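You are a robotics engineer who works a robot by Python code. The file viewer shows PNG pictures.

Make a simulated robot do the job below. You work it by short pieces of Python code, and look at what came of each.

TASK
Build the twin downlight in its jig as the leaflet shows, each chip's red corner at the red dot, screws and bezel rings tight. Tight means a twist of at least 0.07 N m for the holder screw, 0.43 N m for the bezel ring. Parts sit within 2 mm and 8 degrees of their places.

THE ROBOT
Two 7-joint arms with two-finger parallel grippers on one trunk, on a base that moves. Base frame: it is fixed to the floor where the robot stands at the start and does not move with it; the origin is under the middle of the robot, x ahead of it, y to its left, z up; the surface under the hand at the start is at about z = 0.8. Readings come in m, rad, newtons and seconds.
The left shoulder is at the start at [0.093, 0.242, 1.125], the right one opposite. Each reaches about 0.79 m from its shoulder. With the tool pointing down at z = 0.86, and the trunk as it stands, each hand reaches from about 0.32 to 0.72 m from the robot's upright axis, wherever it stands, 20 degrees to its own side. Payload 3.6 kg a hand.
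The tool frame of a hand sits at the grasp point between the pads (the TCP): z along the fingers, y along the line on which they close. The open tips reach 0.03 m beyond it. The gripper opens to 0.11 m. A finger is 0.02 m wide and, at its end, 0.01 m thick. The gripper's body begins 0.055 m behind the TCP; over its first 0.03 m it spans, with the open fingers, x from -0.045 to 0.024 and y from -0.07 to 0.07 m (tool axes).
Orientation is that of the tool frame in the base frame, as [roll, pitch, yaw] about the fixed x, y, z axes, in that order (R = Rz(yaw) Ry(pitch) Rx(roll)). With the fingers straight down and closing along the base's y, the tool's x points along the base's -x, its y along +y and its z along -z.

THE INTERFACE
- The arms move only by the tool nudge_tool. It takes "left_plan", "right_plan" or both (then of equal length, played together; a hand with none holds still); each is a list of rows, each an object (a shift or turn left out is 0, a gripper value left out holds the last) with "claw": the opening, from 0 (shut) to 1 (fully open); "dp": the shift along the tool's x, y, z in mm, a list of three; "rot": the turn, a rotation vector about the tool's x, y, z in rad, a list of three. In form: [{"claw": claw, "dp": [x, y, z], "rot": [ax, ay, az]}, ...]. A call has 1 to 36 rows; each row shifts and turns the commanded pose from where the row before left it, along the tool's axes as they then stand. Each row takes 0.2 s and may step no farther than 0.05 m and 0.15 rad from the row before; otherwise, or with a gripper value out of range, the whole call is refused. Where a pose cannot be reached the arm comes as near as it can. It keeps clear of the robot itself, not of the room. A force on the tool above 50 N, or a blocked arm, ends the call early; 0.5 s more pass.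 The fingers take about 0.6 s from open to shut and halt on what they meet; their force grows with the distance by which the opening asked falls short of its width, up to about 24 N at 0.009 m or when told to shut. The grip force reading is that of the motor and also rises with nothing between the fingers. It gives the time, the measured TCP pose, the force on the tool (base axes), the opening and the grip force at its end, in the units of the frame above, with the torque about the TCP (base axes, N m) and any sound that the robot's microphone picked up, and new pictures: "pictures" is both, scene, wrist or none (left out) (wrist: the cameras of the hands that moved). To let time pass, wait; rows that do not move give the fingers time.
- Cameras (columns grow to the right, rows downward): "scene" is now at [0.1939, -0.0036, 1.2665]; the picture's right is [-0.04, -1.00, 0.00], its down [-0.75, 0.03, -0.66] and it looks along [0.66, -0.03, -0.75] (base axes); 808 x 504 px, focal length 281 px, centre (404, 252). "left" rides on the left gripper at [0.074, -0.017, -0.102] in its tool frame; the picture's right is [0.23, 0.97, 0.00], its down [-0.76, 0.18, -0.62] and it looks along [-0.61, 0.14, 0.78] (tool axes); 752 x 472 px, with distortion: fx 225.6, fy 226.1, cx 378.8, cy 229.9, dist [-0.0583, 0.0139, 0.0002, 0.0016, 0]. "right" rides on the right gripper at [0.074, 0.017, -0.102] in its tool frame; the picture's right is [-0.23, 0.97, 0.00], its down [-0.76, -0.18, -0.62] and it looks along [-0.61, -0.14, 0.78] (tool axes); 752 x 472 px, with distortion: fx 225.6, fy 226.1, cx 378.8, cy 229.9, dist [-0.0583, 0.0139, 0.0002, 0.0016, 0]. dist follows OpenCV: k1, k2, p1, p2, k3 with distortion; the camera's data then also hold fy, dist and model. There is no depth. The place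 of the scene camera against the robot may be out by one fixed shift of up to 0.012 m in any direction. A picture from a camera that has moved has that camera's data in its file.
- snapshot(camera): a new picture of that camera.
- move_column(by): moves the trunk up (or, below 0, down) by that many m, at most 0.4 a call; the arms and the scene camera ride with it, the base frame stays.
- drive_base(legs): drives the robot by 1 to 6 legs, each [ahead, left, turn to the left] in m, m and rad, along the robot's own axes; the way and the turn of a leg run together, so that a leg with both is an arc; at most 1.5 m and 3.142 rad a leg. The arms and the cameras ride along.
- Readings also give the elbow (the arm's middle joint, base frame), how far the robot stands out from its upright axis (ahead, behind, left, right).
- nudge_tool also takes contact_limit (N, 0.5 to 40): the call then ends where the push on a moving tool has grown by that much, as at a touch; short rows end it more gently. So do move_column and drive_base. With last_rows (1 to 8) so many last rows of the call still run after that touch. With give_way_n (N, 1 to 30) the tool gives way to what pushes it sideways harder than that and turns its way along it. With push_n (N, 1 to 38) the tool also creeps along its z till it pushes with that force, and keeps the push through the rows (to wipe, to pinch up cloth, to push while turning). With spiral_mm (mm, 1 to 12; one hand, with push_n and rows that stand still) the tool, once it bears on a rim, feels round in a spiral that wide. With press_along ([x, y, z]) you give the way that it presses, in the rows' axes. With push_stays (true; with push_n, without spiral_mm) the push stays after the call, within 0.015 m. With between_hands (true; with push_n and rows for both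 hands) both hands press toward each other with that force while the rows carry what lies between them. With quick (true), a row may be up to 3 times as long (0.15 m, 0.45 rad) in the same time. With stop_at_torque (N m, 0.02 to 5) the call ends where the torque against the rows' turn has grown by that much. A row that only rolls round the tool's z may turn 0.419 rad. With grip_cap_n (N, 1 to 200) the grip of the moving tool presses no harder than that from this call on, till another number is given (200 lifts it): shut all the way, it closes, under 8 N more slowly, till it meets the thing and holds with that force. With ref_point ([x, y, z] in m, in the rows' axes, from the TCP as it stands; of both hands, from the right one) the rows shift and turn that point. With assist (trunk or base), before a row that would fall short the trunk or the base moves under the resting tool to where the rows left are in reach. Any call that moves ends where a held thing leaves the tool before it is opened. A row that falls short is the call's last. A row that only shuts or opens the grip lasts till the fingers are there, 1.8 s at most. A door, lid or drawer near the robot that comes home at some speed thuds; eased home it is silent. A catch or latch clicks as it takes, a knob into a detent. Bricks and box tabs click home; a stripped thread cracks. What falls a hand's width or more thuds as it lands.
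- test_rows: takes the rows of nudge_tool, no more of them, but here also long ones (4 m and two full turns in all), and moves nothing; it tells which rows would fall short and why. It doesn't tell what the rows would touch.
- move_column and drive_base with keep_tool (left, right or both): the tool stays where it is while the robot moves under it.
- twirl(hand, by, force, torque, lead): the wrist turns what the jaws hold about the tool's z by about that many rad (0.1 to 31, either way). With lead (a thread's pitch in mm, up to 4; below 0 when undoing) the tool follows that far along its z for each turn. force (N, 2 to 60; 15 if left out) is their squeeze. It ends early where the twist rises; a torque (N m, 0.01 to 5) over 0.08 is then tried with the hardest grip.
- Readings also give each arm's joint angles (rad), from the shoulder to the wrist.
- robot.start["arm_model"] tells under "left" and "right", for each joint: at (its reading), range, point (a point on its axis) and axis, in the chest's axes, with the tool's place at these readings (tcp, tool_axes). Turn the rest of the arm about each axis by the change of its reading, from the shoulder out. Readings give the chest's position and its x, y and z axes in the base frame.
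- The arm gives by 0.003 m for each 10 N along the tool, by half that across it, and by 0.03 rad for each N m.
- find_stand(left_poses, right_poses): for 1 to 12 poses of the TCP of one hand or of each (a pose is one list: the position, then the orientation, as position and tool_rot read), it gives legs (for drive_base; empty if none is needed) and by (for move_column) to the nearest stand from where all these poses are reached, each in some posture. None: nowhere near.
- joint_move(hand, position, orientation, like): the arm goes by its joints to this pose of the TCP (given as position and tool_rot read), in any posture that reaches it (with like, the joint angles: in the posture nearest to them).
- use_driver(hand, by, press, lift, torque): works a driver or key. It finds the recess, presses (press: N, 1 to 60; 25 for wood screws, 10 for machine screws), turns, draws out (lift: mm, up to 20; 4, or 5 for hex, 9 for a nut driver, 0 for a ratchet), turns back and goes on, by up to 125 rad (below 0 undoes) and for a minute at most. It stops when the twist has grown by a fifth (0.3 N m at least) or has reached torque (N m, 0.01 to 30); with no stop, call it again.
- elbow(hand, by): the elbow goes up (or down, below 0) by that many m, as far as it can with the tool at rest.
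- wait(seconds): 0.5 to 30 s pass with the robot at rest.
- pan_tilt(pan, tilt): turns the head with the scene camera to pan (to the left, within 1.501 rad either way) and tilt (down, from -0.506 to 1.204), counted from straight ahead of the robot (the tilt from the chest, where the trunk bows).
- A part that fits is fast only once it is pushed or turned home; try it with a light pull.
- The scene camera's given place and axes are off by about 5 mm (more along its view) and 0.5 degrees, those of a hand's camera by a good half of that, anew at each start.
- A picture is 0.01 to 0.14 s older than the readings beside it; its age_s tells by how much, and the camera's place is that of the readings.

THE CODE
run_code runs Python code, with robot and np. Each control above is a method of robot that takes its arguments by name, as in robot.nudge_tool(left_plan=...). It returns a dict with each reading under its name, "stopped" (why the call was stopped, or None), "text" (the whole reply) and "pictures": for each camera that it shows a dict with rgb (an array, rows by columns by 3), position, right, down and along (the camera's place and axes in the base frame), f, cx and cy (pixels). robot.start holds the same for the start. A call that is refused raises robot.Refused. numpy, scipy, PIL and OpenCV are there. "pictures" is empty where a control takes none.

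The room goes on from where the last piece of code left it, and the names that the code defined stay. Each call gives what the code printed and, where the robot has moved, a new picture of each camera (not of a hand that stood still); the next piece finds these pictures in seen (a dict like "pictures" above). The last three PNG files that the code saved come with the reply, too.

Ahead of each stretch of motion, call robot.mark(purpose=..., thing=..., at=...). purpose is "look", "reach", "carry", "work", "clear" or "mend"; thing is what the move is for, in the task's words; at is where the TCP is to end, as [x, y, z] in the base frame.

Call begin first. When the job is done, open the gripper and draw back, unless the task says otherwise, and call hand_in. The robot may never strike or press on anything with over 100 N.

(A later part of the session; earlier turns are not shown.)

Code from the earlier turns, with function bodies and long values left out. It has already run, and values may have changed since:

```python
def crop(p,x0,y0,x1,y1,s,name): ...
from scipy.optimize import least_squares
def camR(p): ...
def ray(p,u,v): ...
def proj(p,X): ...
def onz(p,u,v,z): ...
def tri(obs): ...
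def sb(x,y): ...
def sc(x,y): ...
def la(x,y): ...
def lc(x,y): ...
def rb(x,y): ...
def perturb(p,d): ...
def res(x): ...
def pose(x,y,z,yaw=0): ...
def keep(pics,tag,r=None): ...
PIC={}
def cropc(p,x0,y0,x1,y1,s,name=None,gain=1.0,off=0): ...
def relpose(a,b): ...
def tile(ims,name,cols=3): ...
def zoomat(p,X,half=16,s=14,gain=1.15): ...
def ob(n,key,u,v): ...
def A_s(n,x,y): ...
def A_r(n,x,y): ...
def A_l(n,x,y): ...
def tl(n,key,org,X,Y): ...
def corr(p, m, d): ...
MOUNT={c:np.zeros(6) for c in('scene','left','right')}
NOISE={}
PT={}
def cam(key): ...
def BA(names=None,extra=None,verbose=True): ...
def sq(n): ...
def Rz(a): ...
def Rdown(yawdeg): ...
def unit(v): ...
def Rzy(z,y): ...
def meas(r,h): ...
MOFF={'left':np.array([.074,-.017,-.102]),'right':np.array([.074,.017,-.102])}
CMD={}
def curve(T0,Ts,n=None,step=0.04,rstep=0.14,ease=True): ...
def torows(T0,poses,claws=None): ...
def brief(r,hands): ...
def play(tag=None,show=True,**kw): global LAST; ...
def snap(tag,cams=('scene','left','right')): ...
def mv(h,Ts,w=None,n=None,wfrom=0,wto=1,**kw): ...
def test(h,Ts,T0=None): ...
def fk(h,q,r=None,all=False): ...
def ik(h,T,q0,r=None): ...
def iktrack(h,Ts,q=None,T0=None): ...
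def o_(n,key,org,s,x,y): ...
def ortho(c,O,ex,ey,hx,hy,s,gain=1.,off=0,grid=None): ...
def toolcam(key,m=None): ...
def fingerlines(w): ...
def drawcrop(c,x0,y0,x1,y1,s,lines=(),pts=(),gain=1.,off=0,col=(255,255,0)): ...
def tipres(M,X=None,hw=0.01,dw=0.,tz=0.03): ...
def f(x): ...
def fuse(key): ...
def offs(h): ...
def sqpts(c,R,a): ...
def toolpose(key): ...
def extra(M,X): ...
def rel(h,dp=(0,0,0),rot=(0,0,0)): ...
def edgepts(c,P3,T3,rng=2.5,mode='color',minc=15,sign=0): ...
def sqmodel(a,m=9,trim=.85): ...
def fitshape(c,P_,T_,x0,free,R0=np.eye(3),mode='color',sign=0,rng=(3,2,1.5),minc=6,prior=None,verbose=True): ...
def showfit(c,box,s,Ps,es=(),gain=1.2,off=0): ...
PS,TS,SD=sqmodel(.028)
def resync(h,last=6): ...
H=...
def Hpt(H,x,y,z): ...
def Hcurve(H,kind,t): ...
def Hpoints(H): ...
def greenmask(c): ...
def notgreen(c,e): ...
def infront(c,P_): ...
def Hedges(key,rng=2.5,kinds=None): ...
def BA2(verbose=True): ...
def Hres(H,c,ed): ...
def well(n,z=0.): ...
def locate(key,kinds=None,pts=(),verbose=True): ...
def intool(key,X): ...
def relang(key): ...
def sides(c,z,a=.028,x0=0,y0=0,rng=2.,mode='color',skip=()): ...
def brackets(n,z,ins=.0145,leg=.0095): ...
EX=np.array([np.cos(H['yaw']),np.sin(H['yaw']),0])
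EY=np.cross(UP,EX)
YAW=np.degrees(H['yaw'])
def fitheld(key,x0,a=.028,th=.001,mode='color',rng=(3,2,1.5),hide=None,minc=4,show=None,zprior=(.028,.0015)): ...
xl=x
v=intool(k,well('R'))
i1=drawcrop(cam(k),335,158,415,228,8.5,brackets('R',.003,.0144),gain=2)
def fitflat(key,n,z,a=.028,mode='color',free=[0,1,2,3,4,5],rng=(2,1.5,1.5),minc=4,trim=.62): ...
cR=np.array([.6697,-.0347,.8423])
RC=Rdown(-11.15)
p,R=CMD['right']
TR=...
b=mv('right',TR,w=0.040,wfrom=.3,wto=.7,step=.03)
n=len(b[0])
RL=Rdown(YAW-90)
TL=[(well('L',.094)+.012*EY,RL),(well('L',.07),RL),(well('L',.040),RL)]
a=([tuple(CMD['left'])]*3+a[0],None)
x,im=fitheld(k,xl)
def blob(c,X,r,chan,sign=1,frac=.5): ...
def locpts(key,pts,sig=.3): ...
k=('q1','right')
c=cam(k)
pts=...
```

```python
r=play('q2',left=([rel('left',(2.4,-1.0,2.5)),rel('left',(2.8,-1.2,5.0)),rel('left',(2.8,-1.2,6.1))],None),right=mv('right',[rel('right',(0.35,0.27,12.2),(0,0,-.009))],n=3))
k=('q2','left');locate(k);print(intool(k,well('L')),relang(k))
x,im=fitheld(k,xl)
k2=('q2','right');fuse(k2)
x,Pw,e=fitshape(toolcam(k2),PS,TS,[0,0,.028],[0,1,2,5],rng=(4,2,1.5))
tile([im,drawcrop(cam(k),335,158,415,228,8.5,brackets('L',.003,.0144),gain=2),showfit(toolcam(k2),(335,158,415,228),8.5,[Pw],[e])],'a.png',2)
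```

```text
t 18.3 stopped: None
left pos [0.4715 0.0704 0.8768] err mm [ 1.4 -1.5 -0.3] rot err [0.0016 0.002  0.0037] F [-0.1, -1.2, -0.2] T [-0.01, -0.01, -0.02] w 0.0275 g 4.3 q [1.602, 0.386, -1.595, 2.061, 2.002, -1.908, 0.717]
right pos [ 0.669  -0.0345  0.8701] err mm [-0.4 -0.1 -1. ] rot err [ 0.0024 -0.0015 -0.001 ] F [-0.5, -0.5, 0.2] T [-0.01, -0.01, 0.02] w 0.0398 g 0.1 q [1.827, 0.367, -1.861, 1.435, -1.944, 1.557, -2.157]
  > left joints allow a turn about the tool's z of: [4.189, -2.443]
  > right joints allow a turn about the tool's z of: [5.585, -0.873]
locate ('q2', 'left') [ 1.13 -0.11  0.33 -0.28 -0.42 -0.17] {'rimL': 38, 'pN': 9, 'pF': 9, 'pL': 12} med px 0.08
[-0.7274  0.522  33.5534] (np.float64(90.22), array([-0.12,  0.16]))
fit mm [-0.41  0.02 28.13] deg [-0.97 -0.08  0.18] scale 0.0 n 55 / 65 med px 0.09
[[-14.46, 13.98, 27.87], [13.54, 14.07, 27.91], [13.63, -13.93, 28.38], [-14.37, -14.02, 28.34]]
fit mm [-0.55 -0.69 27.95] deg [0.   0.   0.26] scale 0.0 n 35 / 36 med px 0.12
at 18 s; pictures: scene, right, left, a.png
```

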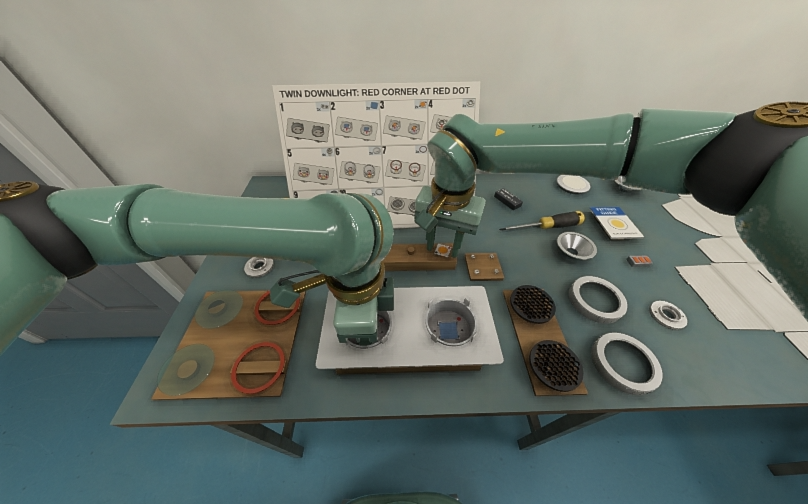

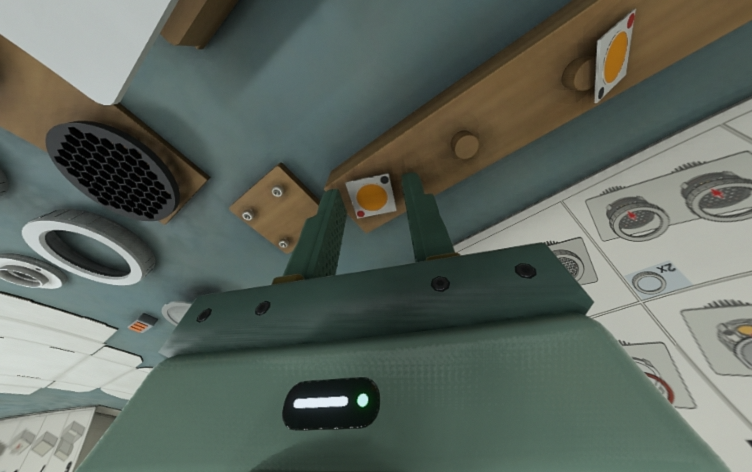

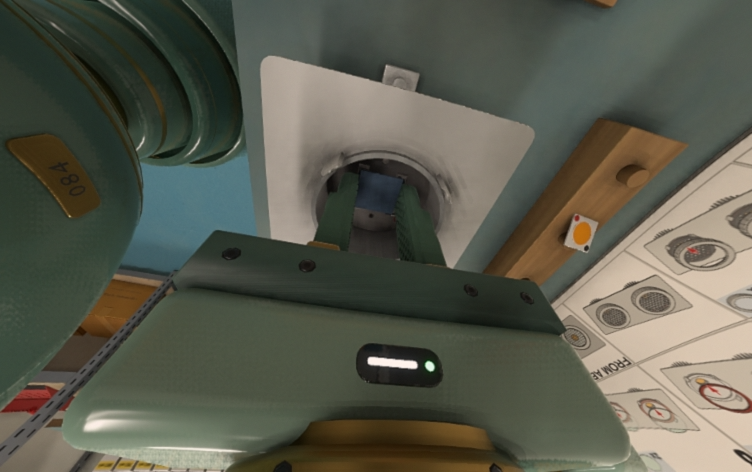

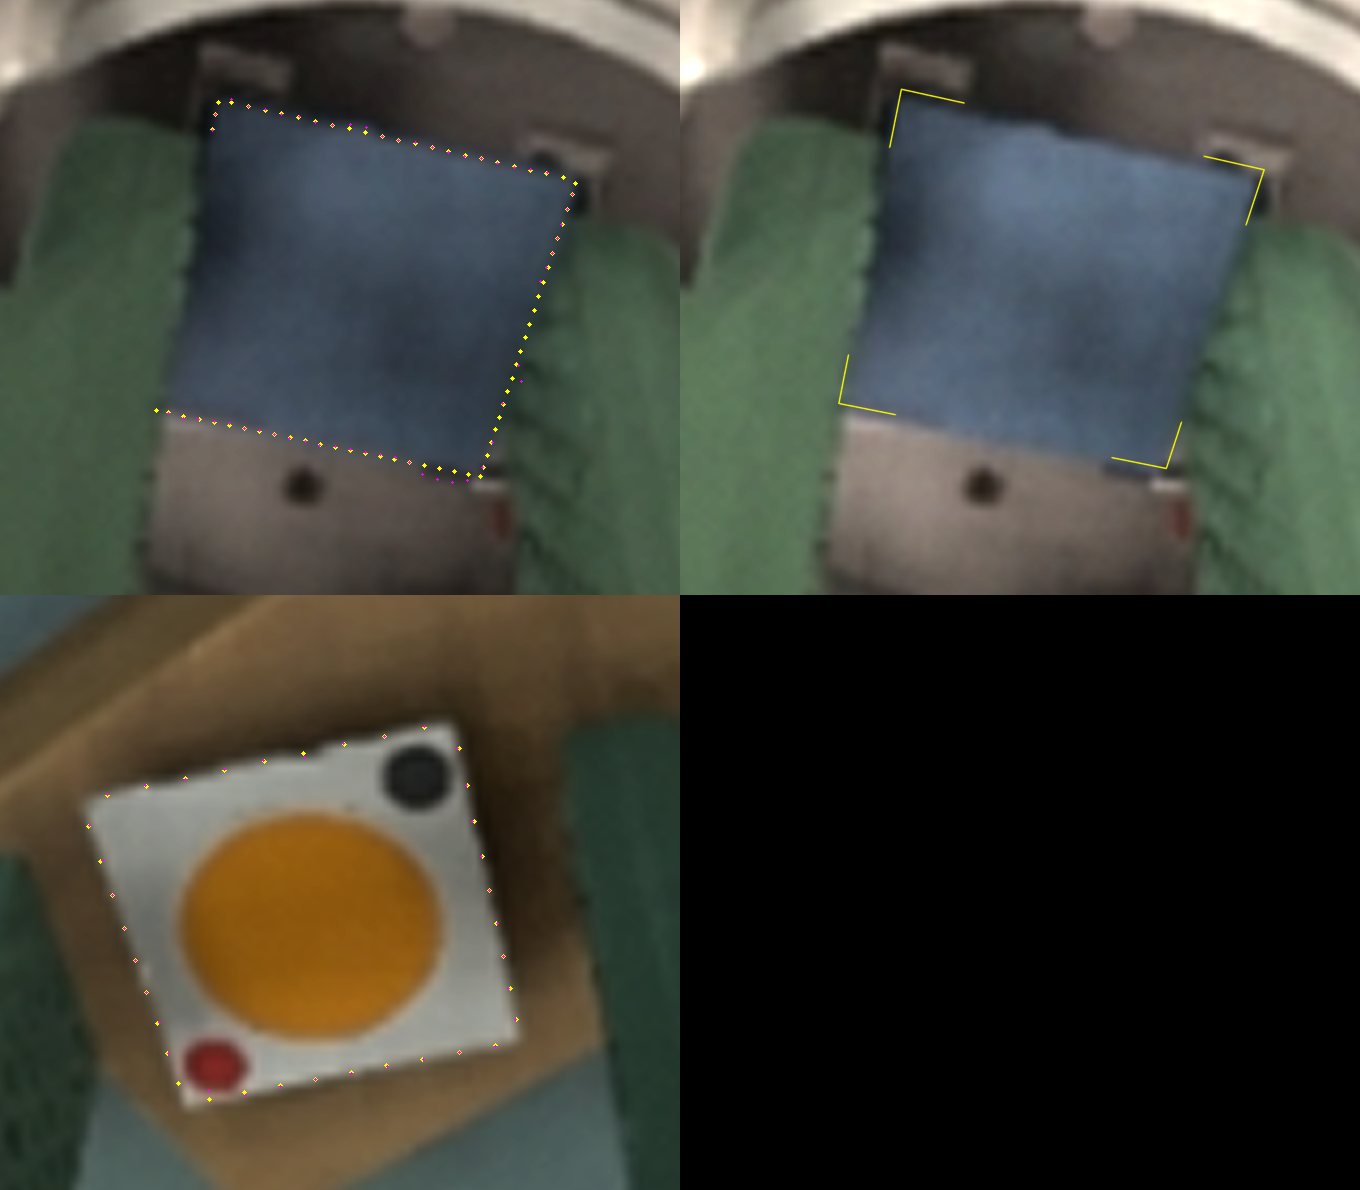

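```python
a=rel('left',(-0.4,0.5,0));b=rel('right',(-0.5,-0.65,0.3))
r=play('q3',left=([a,a],None),right=([b,b],None))
k=('q3','left');locate(k);v=intool(k,well('L'));print(v,relang(k))
k2=('q3','right');fuse(k2)
x,Pw,e=fitshape(toolcam(k2),PS,TS,[0,0,.028],[0,1,2,5],rng=(4,2,1.5))
i1=drawcrop(cam(k),335,158,415,228,8.5,brackets('L',.003,.0144),gain=2)
if abs(v[0]+0.3)<0.33 and abs(v[1])<0.33:
    r=play('q4',left=([a],[0.034]),right=([b],[0.0]),grip_cap_n=6)
    fuse(('q4','right'))
    xcr,im=fitheld(('q4','right'),[0,0,.0276,0,0,0],th=.0015)
    tile([i1,cropc(PIC['q4','left'],335,158,415,228,8.5,gain=2),im],'a.png',2)
else: tile([i1],'a.png',1)
```

```text
t 18.8 stopped: None
left pos [0.4734 0.0703 0.8755] err mm [ 2.7 -1.3 -1.6] rot err [0.0016 0.002  0.0037] F [0.2, 0.3, 0.1] T [-0.01, 0.02, 0.02] w 0.0275 g 3.9 q [1.602, 0.386, -1.595, 2.058, 2.002, -1.908, 0.714]
right pos [ 0.6695 -0.0358  0.8695] err mm [-0.3 -0.7 -1.3] rot err [ 0.0035 -0.0007 -0.003 ] F [0.5, -0.1, 0.4] T [0.0, -0.02, 0.02] w 0.0398 g 0.0 q [1.826, 0.368, -1.861, 1.435, -1.944, 1.555, -2.159]
  > left joints allow a turn about the tool's z of: [4.189, -2.443]
  > right joints allow a turn about the tool's z of: [5.585, -0.873]
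locate ('q3', 'left') [-0.47  0.43  1.07 -0.18 -0.09 -0.02] {'rimL': 36, 'pN': 10, 'pF': 10, 'pL': 12} med px 0.08
[-0.7143 -0.2519 33.9225] (np.float64(90.2), array([-0.04,  0.08]))
fit mm [ 0.02  0.05 27.74] deg [0.   0.   0.23] scale 0.0 n 35 / 36 med px 0.09
at 19 s; pictures: scene, a.png
```

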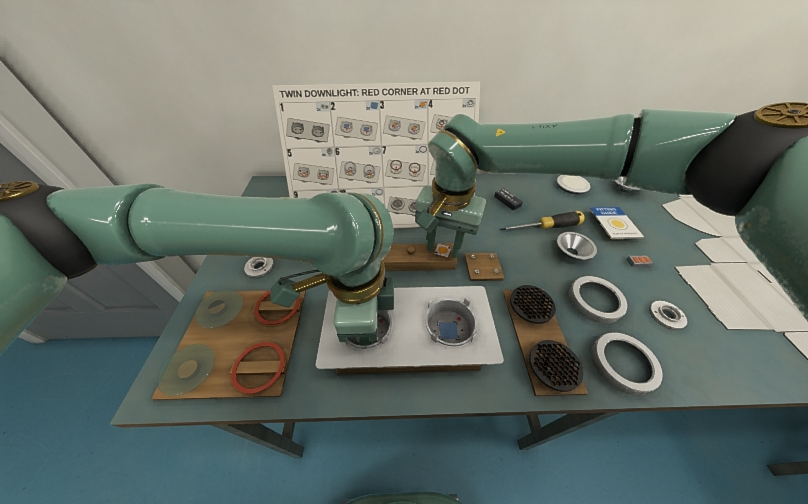

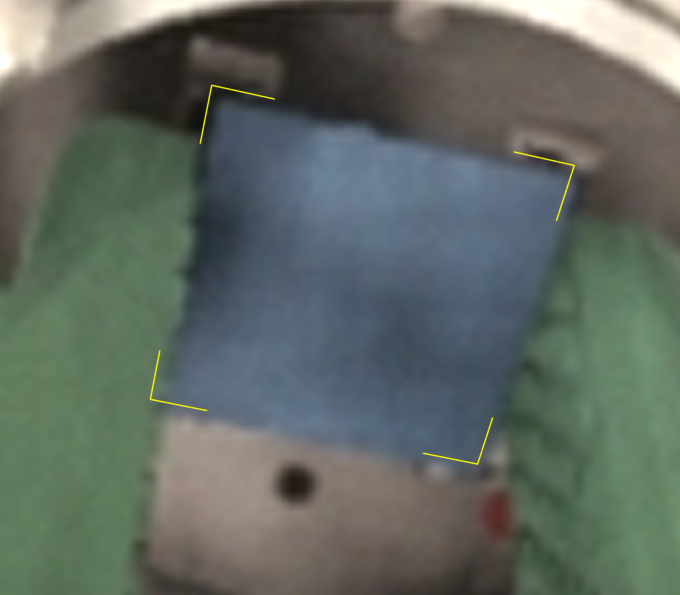

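```python
for t in('q2','q3'):
    k=(t,'left');c=cam(k);u,v=blob(c,PT['hLR'],4.5,(1,1,1),-1);print(proj(c,PT['hLR']),u,v,(proj(c,PT['hLL'])-[335,158])*8.5)
    locate(k,pts=[(PT['hLR'],u,v)]*3);print(intool(k,well('L')),relang(k))
sides(toolcam(k),.0278,x0=-.0003)
tile([ortho(cam((t,'left')),well('L',.003),EY,-EX,26,20,16,2.6,20,5) for t in('q2','q3')],'a.png',2)
```

```text
[[371.0287 215.3735]] 370.7370765520091 215.31926729101875 [[428.3826  20.9936]]
locate ('q2', 'left') [ 1.09 -0.11  0.32 -0.32 -0.68  0.04] {'rimL': 38, 'pN': 9, 'pF': 9, 'pL': 12} med px 0.07
[-0.7239  0.5093 33.5577] (np.float64(90.23), array([-0.11,  0.15]))
[[370.057  214.8724]] 369.84541177742994 214.94836965338283 [[418.3885  16.9291]]
locate ('q3', 'left') [-0.48  0.4   1.07  0.12 -0.16  0.11] {'rimL': 36, 'pN': 10, 'pF': 10, 'pL': 12} med px 0.08
[-0.7262 -0.261  33.9117] (np.float64(90.21), array([-0.05,  0.07]))
  +x [14.2 14.1 14.2 14.1 13.9 14.4 14.1 13.9 13.9 13.8 13.8 13.9 13.7 14.1 14. ] med 14.02 slope deg -0.61
  -x [-15.2 -13.8 -14.2 -14.2 -14.2 -14.2 -14.4 -14.2 -14.  -14.1 -14.  -14.2 -14.4] med -14.22 slope deg -0.64
  +y [14.1 14.  14.1 14.1 13.8 15.2 15.1 13.4 14.8 13.8 14.5] med 14.07 slope deg -0.57
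  -y [-13.2 -14.3 -14.3 -13.7 -13.6 -13.7 -14.  -13.7 -14.1 -14.2 -14.7 -14.9 -13.9 -13.9] med -13.94 slope deg -1.56
at 19 s; pictures: a.png
```

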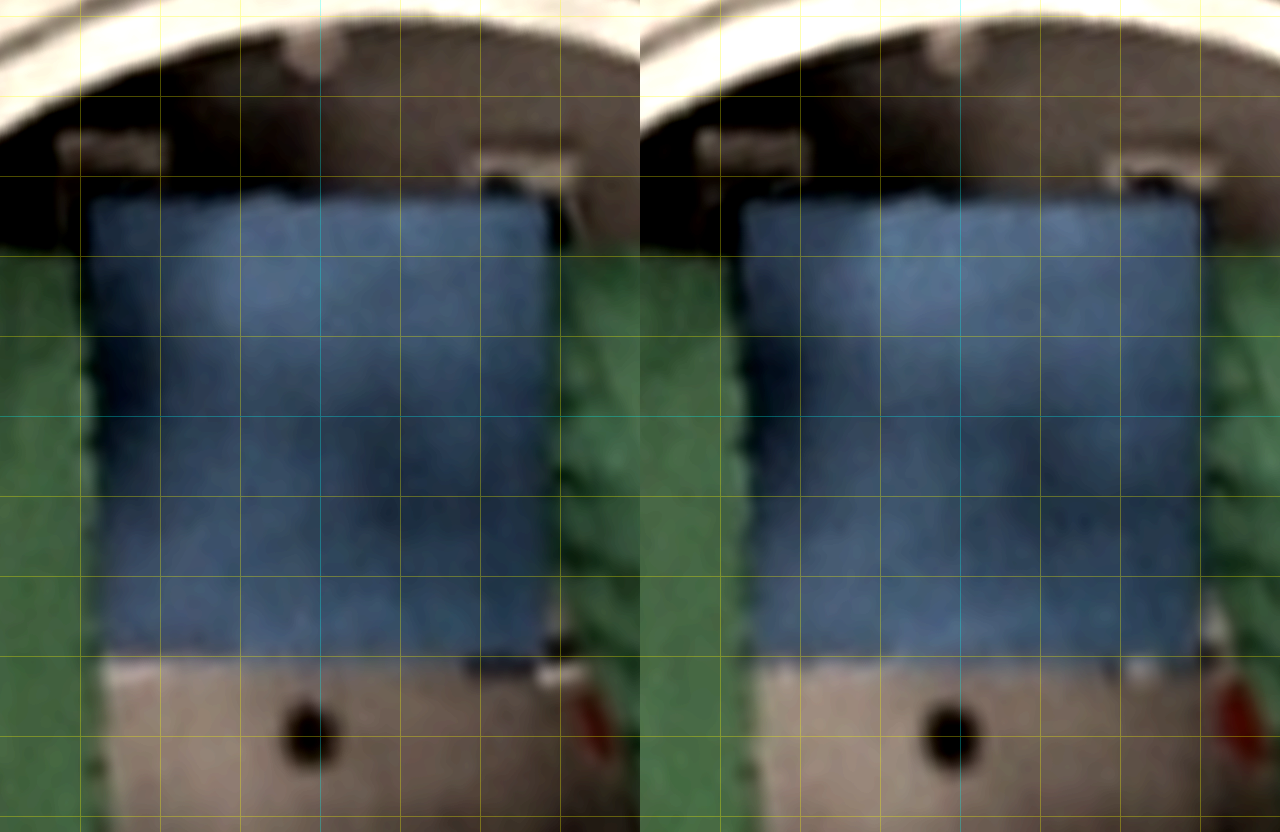

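```python
a=rel('left',(-0.4,-0.15,0.2));b=rel('right')
r=play('q4',left=([a,a,a,a],[None,None,None,0.034]),right=([b,b,b,b],[0.0,None,None,None]),grip_cap_n=6)
fuse(('q4','right'));k=('q4','left');locate(k)
fitflat(k,'L',.001,mode=(-.5,0,.5),minc=2);fitflat(k,'L',.001,mode=(-.5,0,.5),minc=2,free=[0,1,5])
xcr,im=fitheld(('q4','right'),[0,0,.0276,0,0,0],th=.0015)
tile([ortho(cam(k),well('L',.001),EY,-EX,22,22,14,2.6,20),im],'a.png',2)
```

```text
t 21.0 stopped: None
left pos [0.4713 0.0698 0.8762] err mm [ 0.7 -1.4 -0.7] rot err [0.0016 0.002  0.0037] F [-0.4, 0.1, 0.7] T [0.0, 0.0, -0.01] w 0.0336 g 0.0 q [1.604, 0.382, -1.597, 2.059, 2.002, -1.908, 0.719]
right pos [ 0.6692 -0.0358  0.8695] err mm [-0.6 -0.7 -1.3] rot err [ 0.0029  0.0015 -0.005 ] F [-0.5, -0.4, 0.2] T [0.0, 0.0, -0.03] w 0.0275 g 5.7 q [1.826, 0.368, -1.861, 1.433, -1.941, 1.557, -2.161]
  > left joints allow a turn about the tool's z of: [4.189, -2.443]
  > right joints allow a turn about the tool's z of: [5.585, -0.873]
locate ('q4', 'left') [ 0.73 -1.07  0.76 -0.   -0.25 -0.03] {'rimL': 30, 'pN': 10, 'pF': 9, 'pL': 12} med px 0.06
in well L [-0.42  0.93  2.9 ] deg [6.19 1.1  0.08] 44
in well L [-0.33 -0.6   1.  ] deg [0.   0.   0.57] 33
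fit mm [-0.03  0.01 28.23] deg [ 0.21 -0.08  0.06] scale 0.0 n 62 / 65 med px 0.09
[[-14.04, 13.99, 28.26], [13.96, 14.02, 28.3], [13.99, -13.98, 28.19], [-14.01, -14.01, 28.16]]
at 21 s; pictures: scene, right, left, a.png
```

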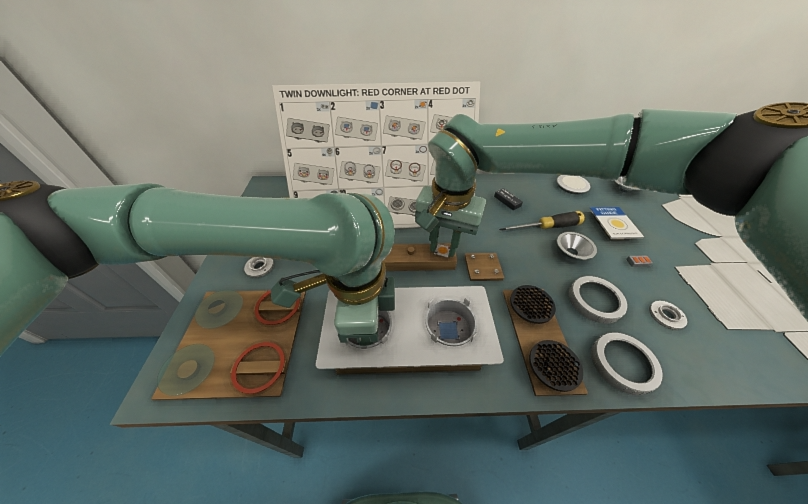

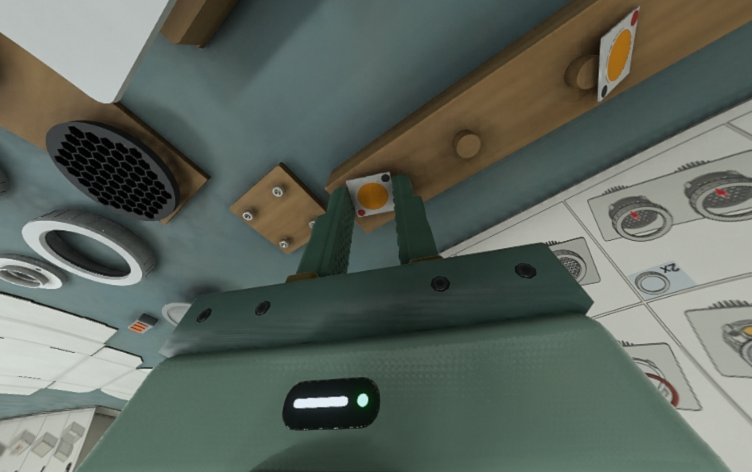

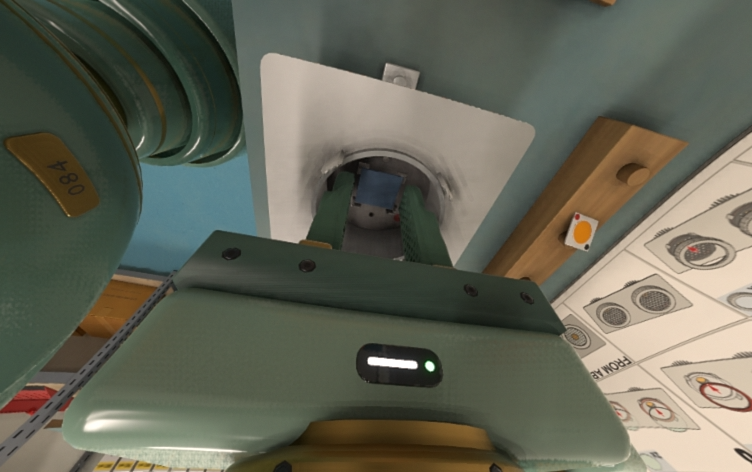

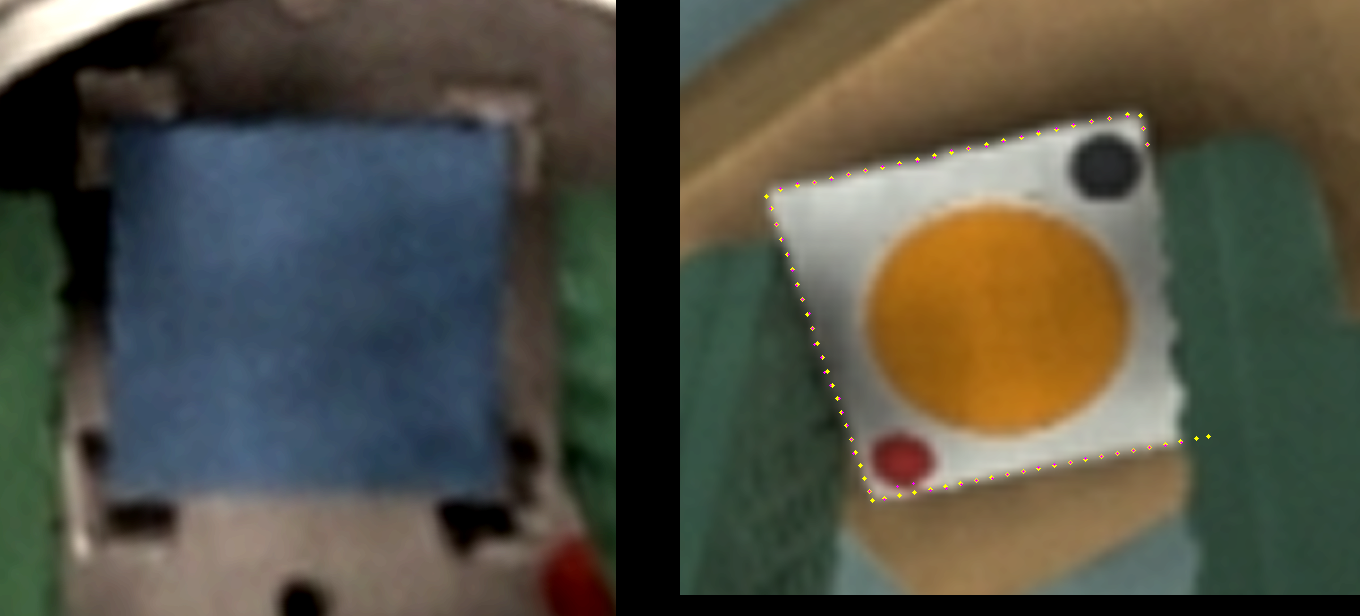

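```python
k=('q4','left');v=intool(k,well('L'));print(v)
robot.mark(purpose='mend',thing='left thermal pad',at=list(well('L',.031)))
z0=v[2]-30  # tips over floor
def L_(x,tip): return rel('left',(x+v[0],v[1],z0-tip))
rows=[L_(.5,6.2),L_(.5,6.2),L_(.5,4.4),L_(.3,3.3),L_(-.8,2.7),L_(-1.5,2.0),L_(-1.5,1.0)]
r=play('q5',left=(rows,[None,0.003,None,None,None,None,None]))
k=('q5','left');locate(k);print(intool(k,well('L')))
tile([ortho(cam(k),well('L',.001),EY,-EX,22,22,14,2.6,20)],'a.png',1)
```

```text
[ 0.1677  0.4367 33.8929]
t 24.4 stopped: None
left pos [0.4743 0.0671 0.8729] err mm [ 3.  -2.9 -1.1] rot err [-0.0001  0.0057  0.0047] F [-0.4, 0.4, -0.1] T [-0.02, 0.02, 0.0] w 0.0047 g 0.0 q [1.599, 0.377, -1.6, 2.047, 1.997, -1.902, 0.71]
  > left joints allow a turn about the tool's z of: [4.189, -2.443]
locate ('q5', 'left') [ 0.1   0.21  1.16  0.37 -0.1   0.17] {'rimL': 47, 'pN': 9, 'pF': 9, 'pL': 12} med px 0.07
[ 1.8092 -0.8485 31.1533]
at 24 s; pictures: scene, left, a.png
```

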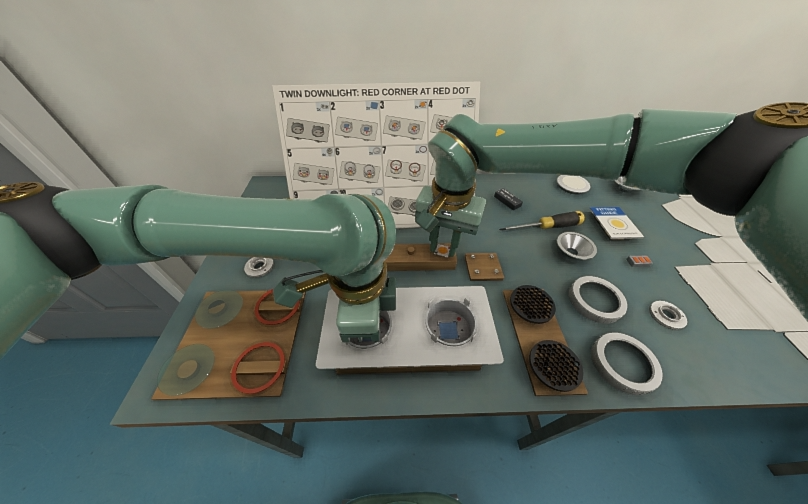

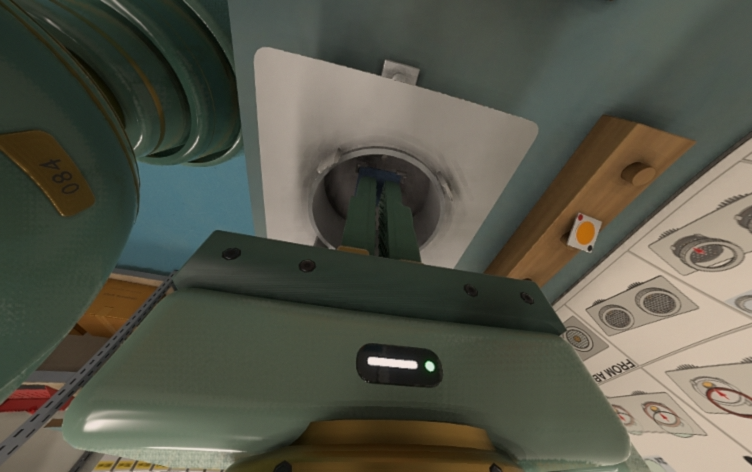

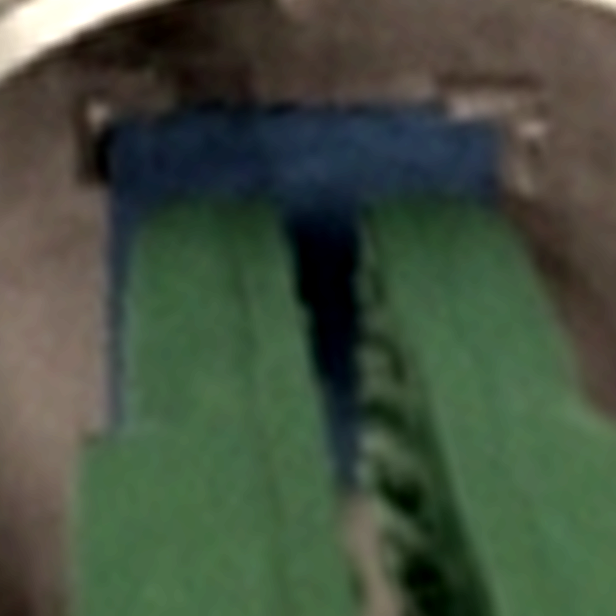

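```python
from scipy.spatial import cKDTree
def handpts(h,w=0.05):
    g=[]
    def box(x,y,z,s=.012):
        for a in np.linspace(*x,max(2,int((x[1]-x[0])/s)+1)):
            for b in np.linspace(*y,max(2,int((y[1]-y[0])/s)+1)):
                for c in np.linspace(*z,max(2,int((z[1]-z[0])/s)+1)): g.append([a,b,c])
    box((-.045,.026),(-.075,.075),(-.115,-.055));box((-.045,.045),(-.045,.045),(-.24,-.115),.02)
    m=MOFF[h];box((m[0]-.02,m[0]+.03),(m[1]-.025,m[1]+.025),(m[2]-.035,m[2]+.015))
    for s in(1,-1): box((-.01,.01),tuple(sorted((s*w/2,s*(w/2+.014)))),(-.055,.03))
    return np.array(g)
def clear(a,b,wl=.05,wr=.05):
    a=a or [tuple(CMD['left'])];b=b or [tuple(CMD['right'])];n=max(len(a),len(b));A,B=handpts('left',wl),handpts('right',wr);o=[]
    for i in range(n):
        p,R=a[min(i,len(a)-1)];q,Q=b[min(i,len(b)-1)];o.append(cKDTree(p+A@R.T).query(q+B@Q.T)[0].min())
    return np.round(np.array(o)*1e3).astype(int)
resync('left',4);resync('right',3)
C=np.array([PT['chipL'+c] for c in'abcd']);e1=(C[1]+C[2]-C[0]-C[3])/2;e2=(C[0]+C[1]-C[2]-C[3])/2;nCL=unit(np.cross(e1,e2));eCL=unit(e1);cL=C.mean(0);print(cL,nCL,eCL)
RCL=Rzy(-nCL,-eCL)
p,R=CMD['left']
TL=[(p+[0,0,.03],R),(p+[0,.004,.06],Rdown(YAW-84)),(np.array([.49,.15,.955]),Rdown(-30)),(np.array([.56,.19,.955]),Rdown(35)),(cL+.085*nCL,RCL),(cL+.042*nCL,RCL)]
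a=mv('left',TL,w=0.040,wfrom=.3,wto=.6,rstep=.145)
p,R=CMD['right'];RW=Rdown(YAW)
TR=[(p+[0,0,.022],R),(np.array([.62,-.045,.932]),Rdown(-2)),(well('R',.096)+[.012,0,0],RW),(well('R',.07),RW),(well('R',.040),RW)]
b=mv('right',TR,step=.03);b=([tuple(CMD['right'])]*4+b[0],None)
print(len(a[0]),len(b[0]),clear(a[0],b[0]))
print(robot.test_rows(left_plan=torows(CMD['left'],a[0]))['text'])
```

```text
resync left [ 1.3206 -1.932   0.0511] [0.0011 0.003  0.0037]
resync right [ 0.7935  0.0895 -0.8205] [ 0.0038 -0.0003 -0.0046]
[0.648  0.1036 0.8392] [-0.0529  0.5261  0.8488] [ 0.9949  0.1007 -0.0004]
25 14 [ 25  34  54  74  90  90  70  75  61  70  78  79  82  91  87  85  91 103 112 118 126 134 134 120 109]
every row is in reach
at 24 s; pictures: scene
```

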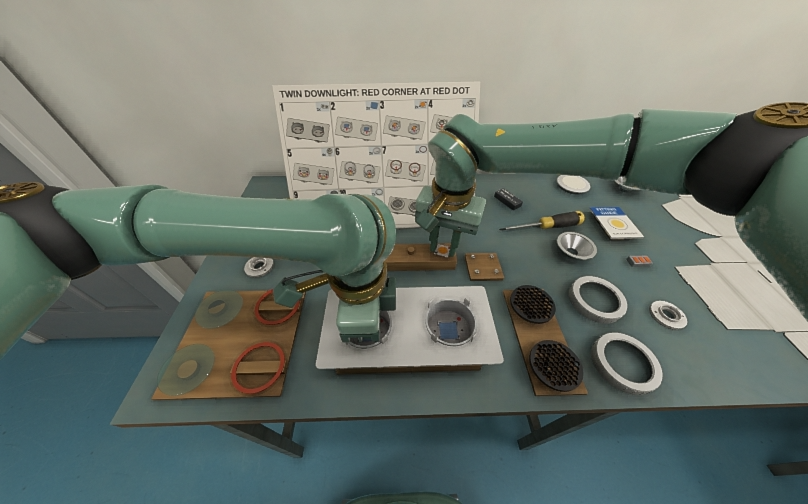

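```python
robot.mark(purpose='carry',thing='right chip (left hand reaches for the left chip)',at=list(well('R',.034)))
r=play('c1',left=a,right=b)
k=('c1','right');locate(k);print(intool(k,well('R')),relang(k))
xcr,im=fitheld(k,xcr,th=.0015)
k2=('c1','left');fuse(k2);print(np.round([intool(k2,PT['chipL'+x]) for x in'abcd'],1))
x,Pw,e=fitshape(toolcam(k2),PS,TS,intool(k2,cL)*1e-3,[0,1,2,3,4,5],rng=(4,2,1.5))
tile([im,drawcrop(cam(k),335,158,415,228,8.5,brackets('R',.003,.0146),gain=2),showfit(toolcam(k2),(335,148,415,218),8.5,[Pw],[e]),ortho(cam(('c1','scene')),well('L',.001),EX,EY,26,26,11,1.6,20)],'a.png',2)
```

```text
t 29.8 stopped: None
left pos [0.6457 0.1251 0.8736] err mm [-0.1 -0.6 -1.3] rot err [-0.0018 -0.     -0.0054] F [0.4, 0.6, -0.9] T [0.0, 0.0, 0.01] w 0.0402 g 0.1 q [1.731, 0.49, -1.785, 1.386, 2.347, -1.129, 2.473]
right pos [ 0.4969 -0.0581  0.8832] err mm [ 0.1 -1.5 -0. ] rot err [0.0004 0.0011 0.0011] F [-0.9, 0.2, -0.3] T [0.01, 0.02, -0.02] w 0.0275 g 5.8 q [1.908, 0.499, -1.881, 2.166, -2.07, 1.552, -1.934]
  > left joints allow a turn about the tool's z of: [5.76, -0.873]
  > right joints allow a turn about the tool's z of: [5.411, -1.222]
locate ('c1', 'right') [ 0.09 -0.05 -0.34 -1.46  1.06 -0.69] {'rimL': 64, 'rimR': 41, 'pN': 18, 'pF': 7, 'pL': 5, 'pR': 9} med px 0.08
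[ 0.3584  0.9922 40.3088] (np.float64(179.97), array([-0.11,  0.  ]))
fit mm [-0.45  0.   28.67] deg [ 1.1  -0.31  0.23] scale 0.0 n 64 / 65 med px 0.08
[[-14.5, 13.94, 28.86], [13.5, 14.06, 29.01], [13.61, -13.94, 28.48], [-14.39, -14.05, 28.33]]
[[-13.8  14.2  41. ]
 [-13.9 -14.4  40.9]
 [ 14.6 -14.5  41. ]
 [ 14.7  14.   41. ]]
fit mm [ 1.43 -1.26 41.23] deg [ 0.26 -1.7   0.48] scale 0.0 n 32 / 36 med px 0.06
at 30 s; pictures: scene, right, left, a.png
```

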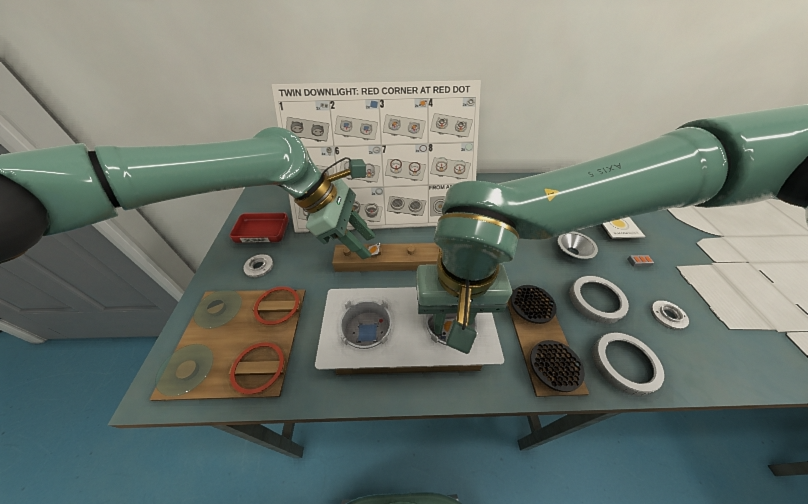

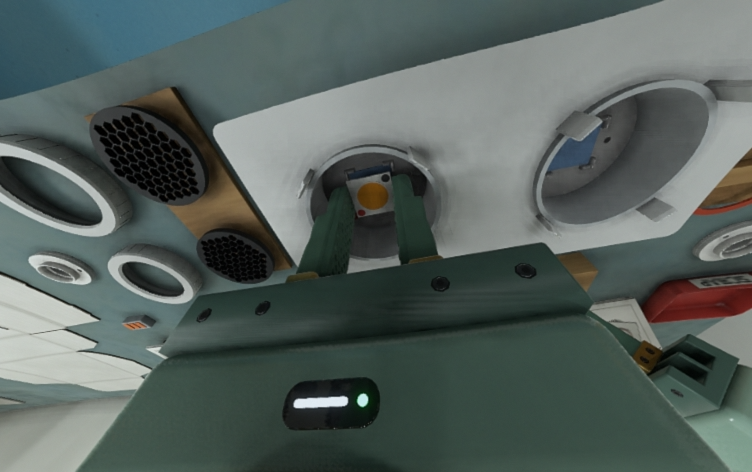

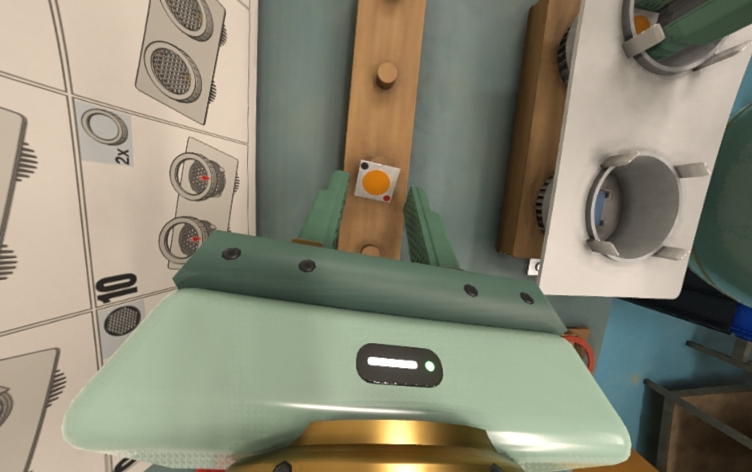

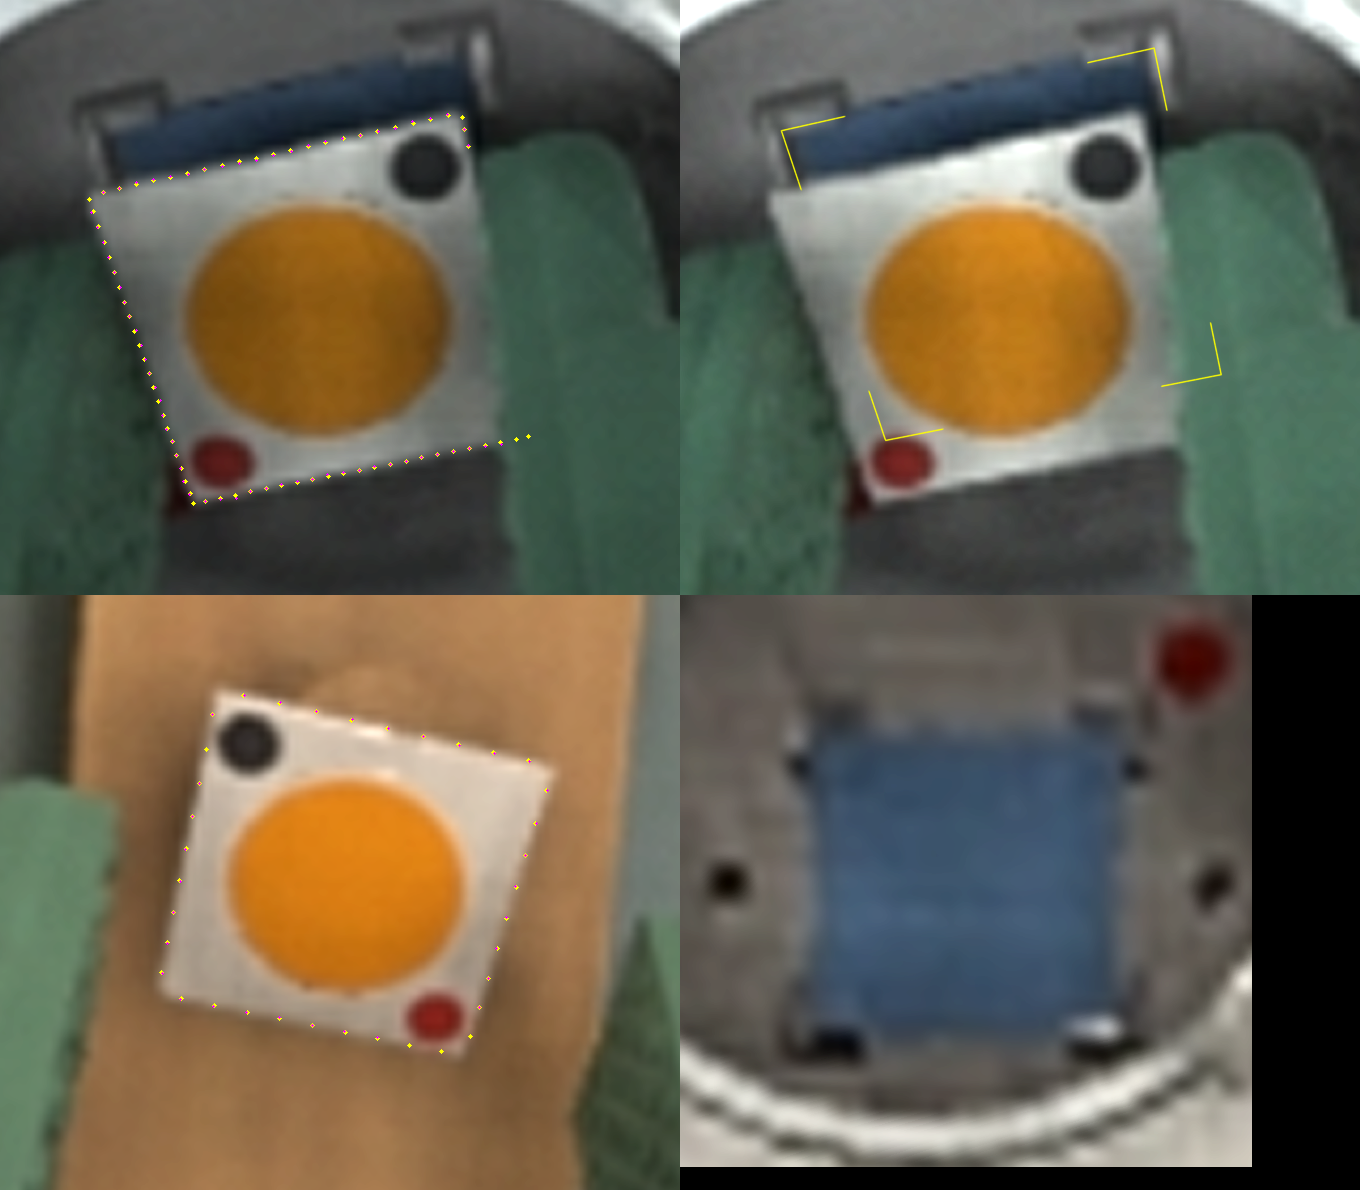

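```python
locate(k2);print(np.round([intool(k2,PT['chipL'+x]) for x in'abcd'],1),intool(k2,cL))
r=play('c2',left=mv('left',[rel('left',(1.3,-1.2,13.3),(0,-.01,.005))],n=3),right=([rel('right',(.5,.9,2.5)),rel('right',(.55,1.0,5.3)),rel('right',(.55,1.0,6.5))],None))
k=('c2','right');locate(k);print(intool(k,well('R')),relang(k))
xcr,im=fitheld(k,xcr,th=.0015)
k2=('c2','left');locate(k2);print(intool(k2,cL))
x,Pw,e=fitshape(toolcam(k2),PS,TS,[0,0,.028],[0,1,2,3,4,5],rng=(4,2,1.5))
tile([im,drawcrop(cam(k),335,158,415,228,8.5,brackets('R',.003,.0146),gain=2),showfit(toolcam(k2),(335,158,415,228),8.5,[Pw],[e])],'a.png',2)
```

```text
locate ('c1', 'left') [-1.33  0.76  0.38  0.36 -2.23 -0.35] {'rimL': 59, 'rimR': 19, 'pN': 13, 'pF': 18, 'pL': 12} med px 0.11
[[-13.2  13.3  41.7]
 [-13.3 -15.2  41.7]
 [ 15.2 -15.4  41.8]
 [ 15.3  13.1  41.8]] [ 0.9877 -1.0521 41.7372]
t 30.9 stopped: None
left pos [0.6497 0.1193 0.8618] err mm [ 1.9  1.5 -2.5] rot err [-0.0011  0.0027 -0.0001] F [0.5, -0.6, -0.1] T [0.02, 0.01, 0.02] w 0.0402 g 0.1 q [1.714, 0.459, -1.791, 1.358, 2.332, -1.119, 2.471]
right pos [ 0.4943 -0.0569  0.8775] err mm [-1.8 -1.2  0.8] rot err [0.0004 0.0011 0.0011] F [0.7, -0.3, 0.5] T [0.04, -0.02, 0.02] w 0.0275 g 5.2 q [1.894, 0.492, -1.888, 2.166, -2.086, 1.543, -1.92]
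  > left joints allow a turn about the tool's z of: [5.76, -0.873]
  > right joints allow a turn about the tool's z of: [5.411, -1.222]
locate ('c2', 'right') [-0.22  0.2   0.29 -1.49  0.3  -0.52] {'rimL': 63, 'rimR': 38, 'pN': 18, 'pF': 7, 'pL': 5, 'pR': 10} med px 0.08
[-1.2762 -0.5798 34.3727] (np.float64(180.0), array([-0.12,  0.01]))
fit mm [-0.66 -0.1  29.03] deg [0.62 0.11 0.06] scale 0.0 n 57 / 65 med px 0.09
[[-14.67, 13.89, 29.21], [13.33, 13.92, 29.16], [13.35, -14.08, 28.86], [-14.65, -14.11, 28.91]]
locate ('c2', 'left') [-1.96  0.58  1.11 -2.44 -2.6  -0.09] {'rimL': 57, 'rimR': 11, 'pN': 4, 'pF': 18, 'pL': 12} med px 0.11
[ 0.7654  0.8189 29.1281]
fit mm [ 0.91  0.75 29.11] deg [-0.64 -1.34  0.38] scale 0.0 n 33 / 36 med px 0.05
at 31 s; pictures: scene, right, left, a.png
```

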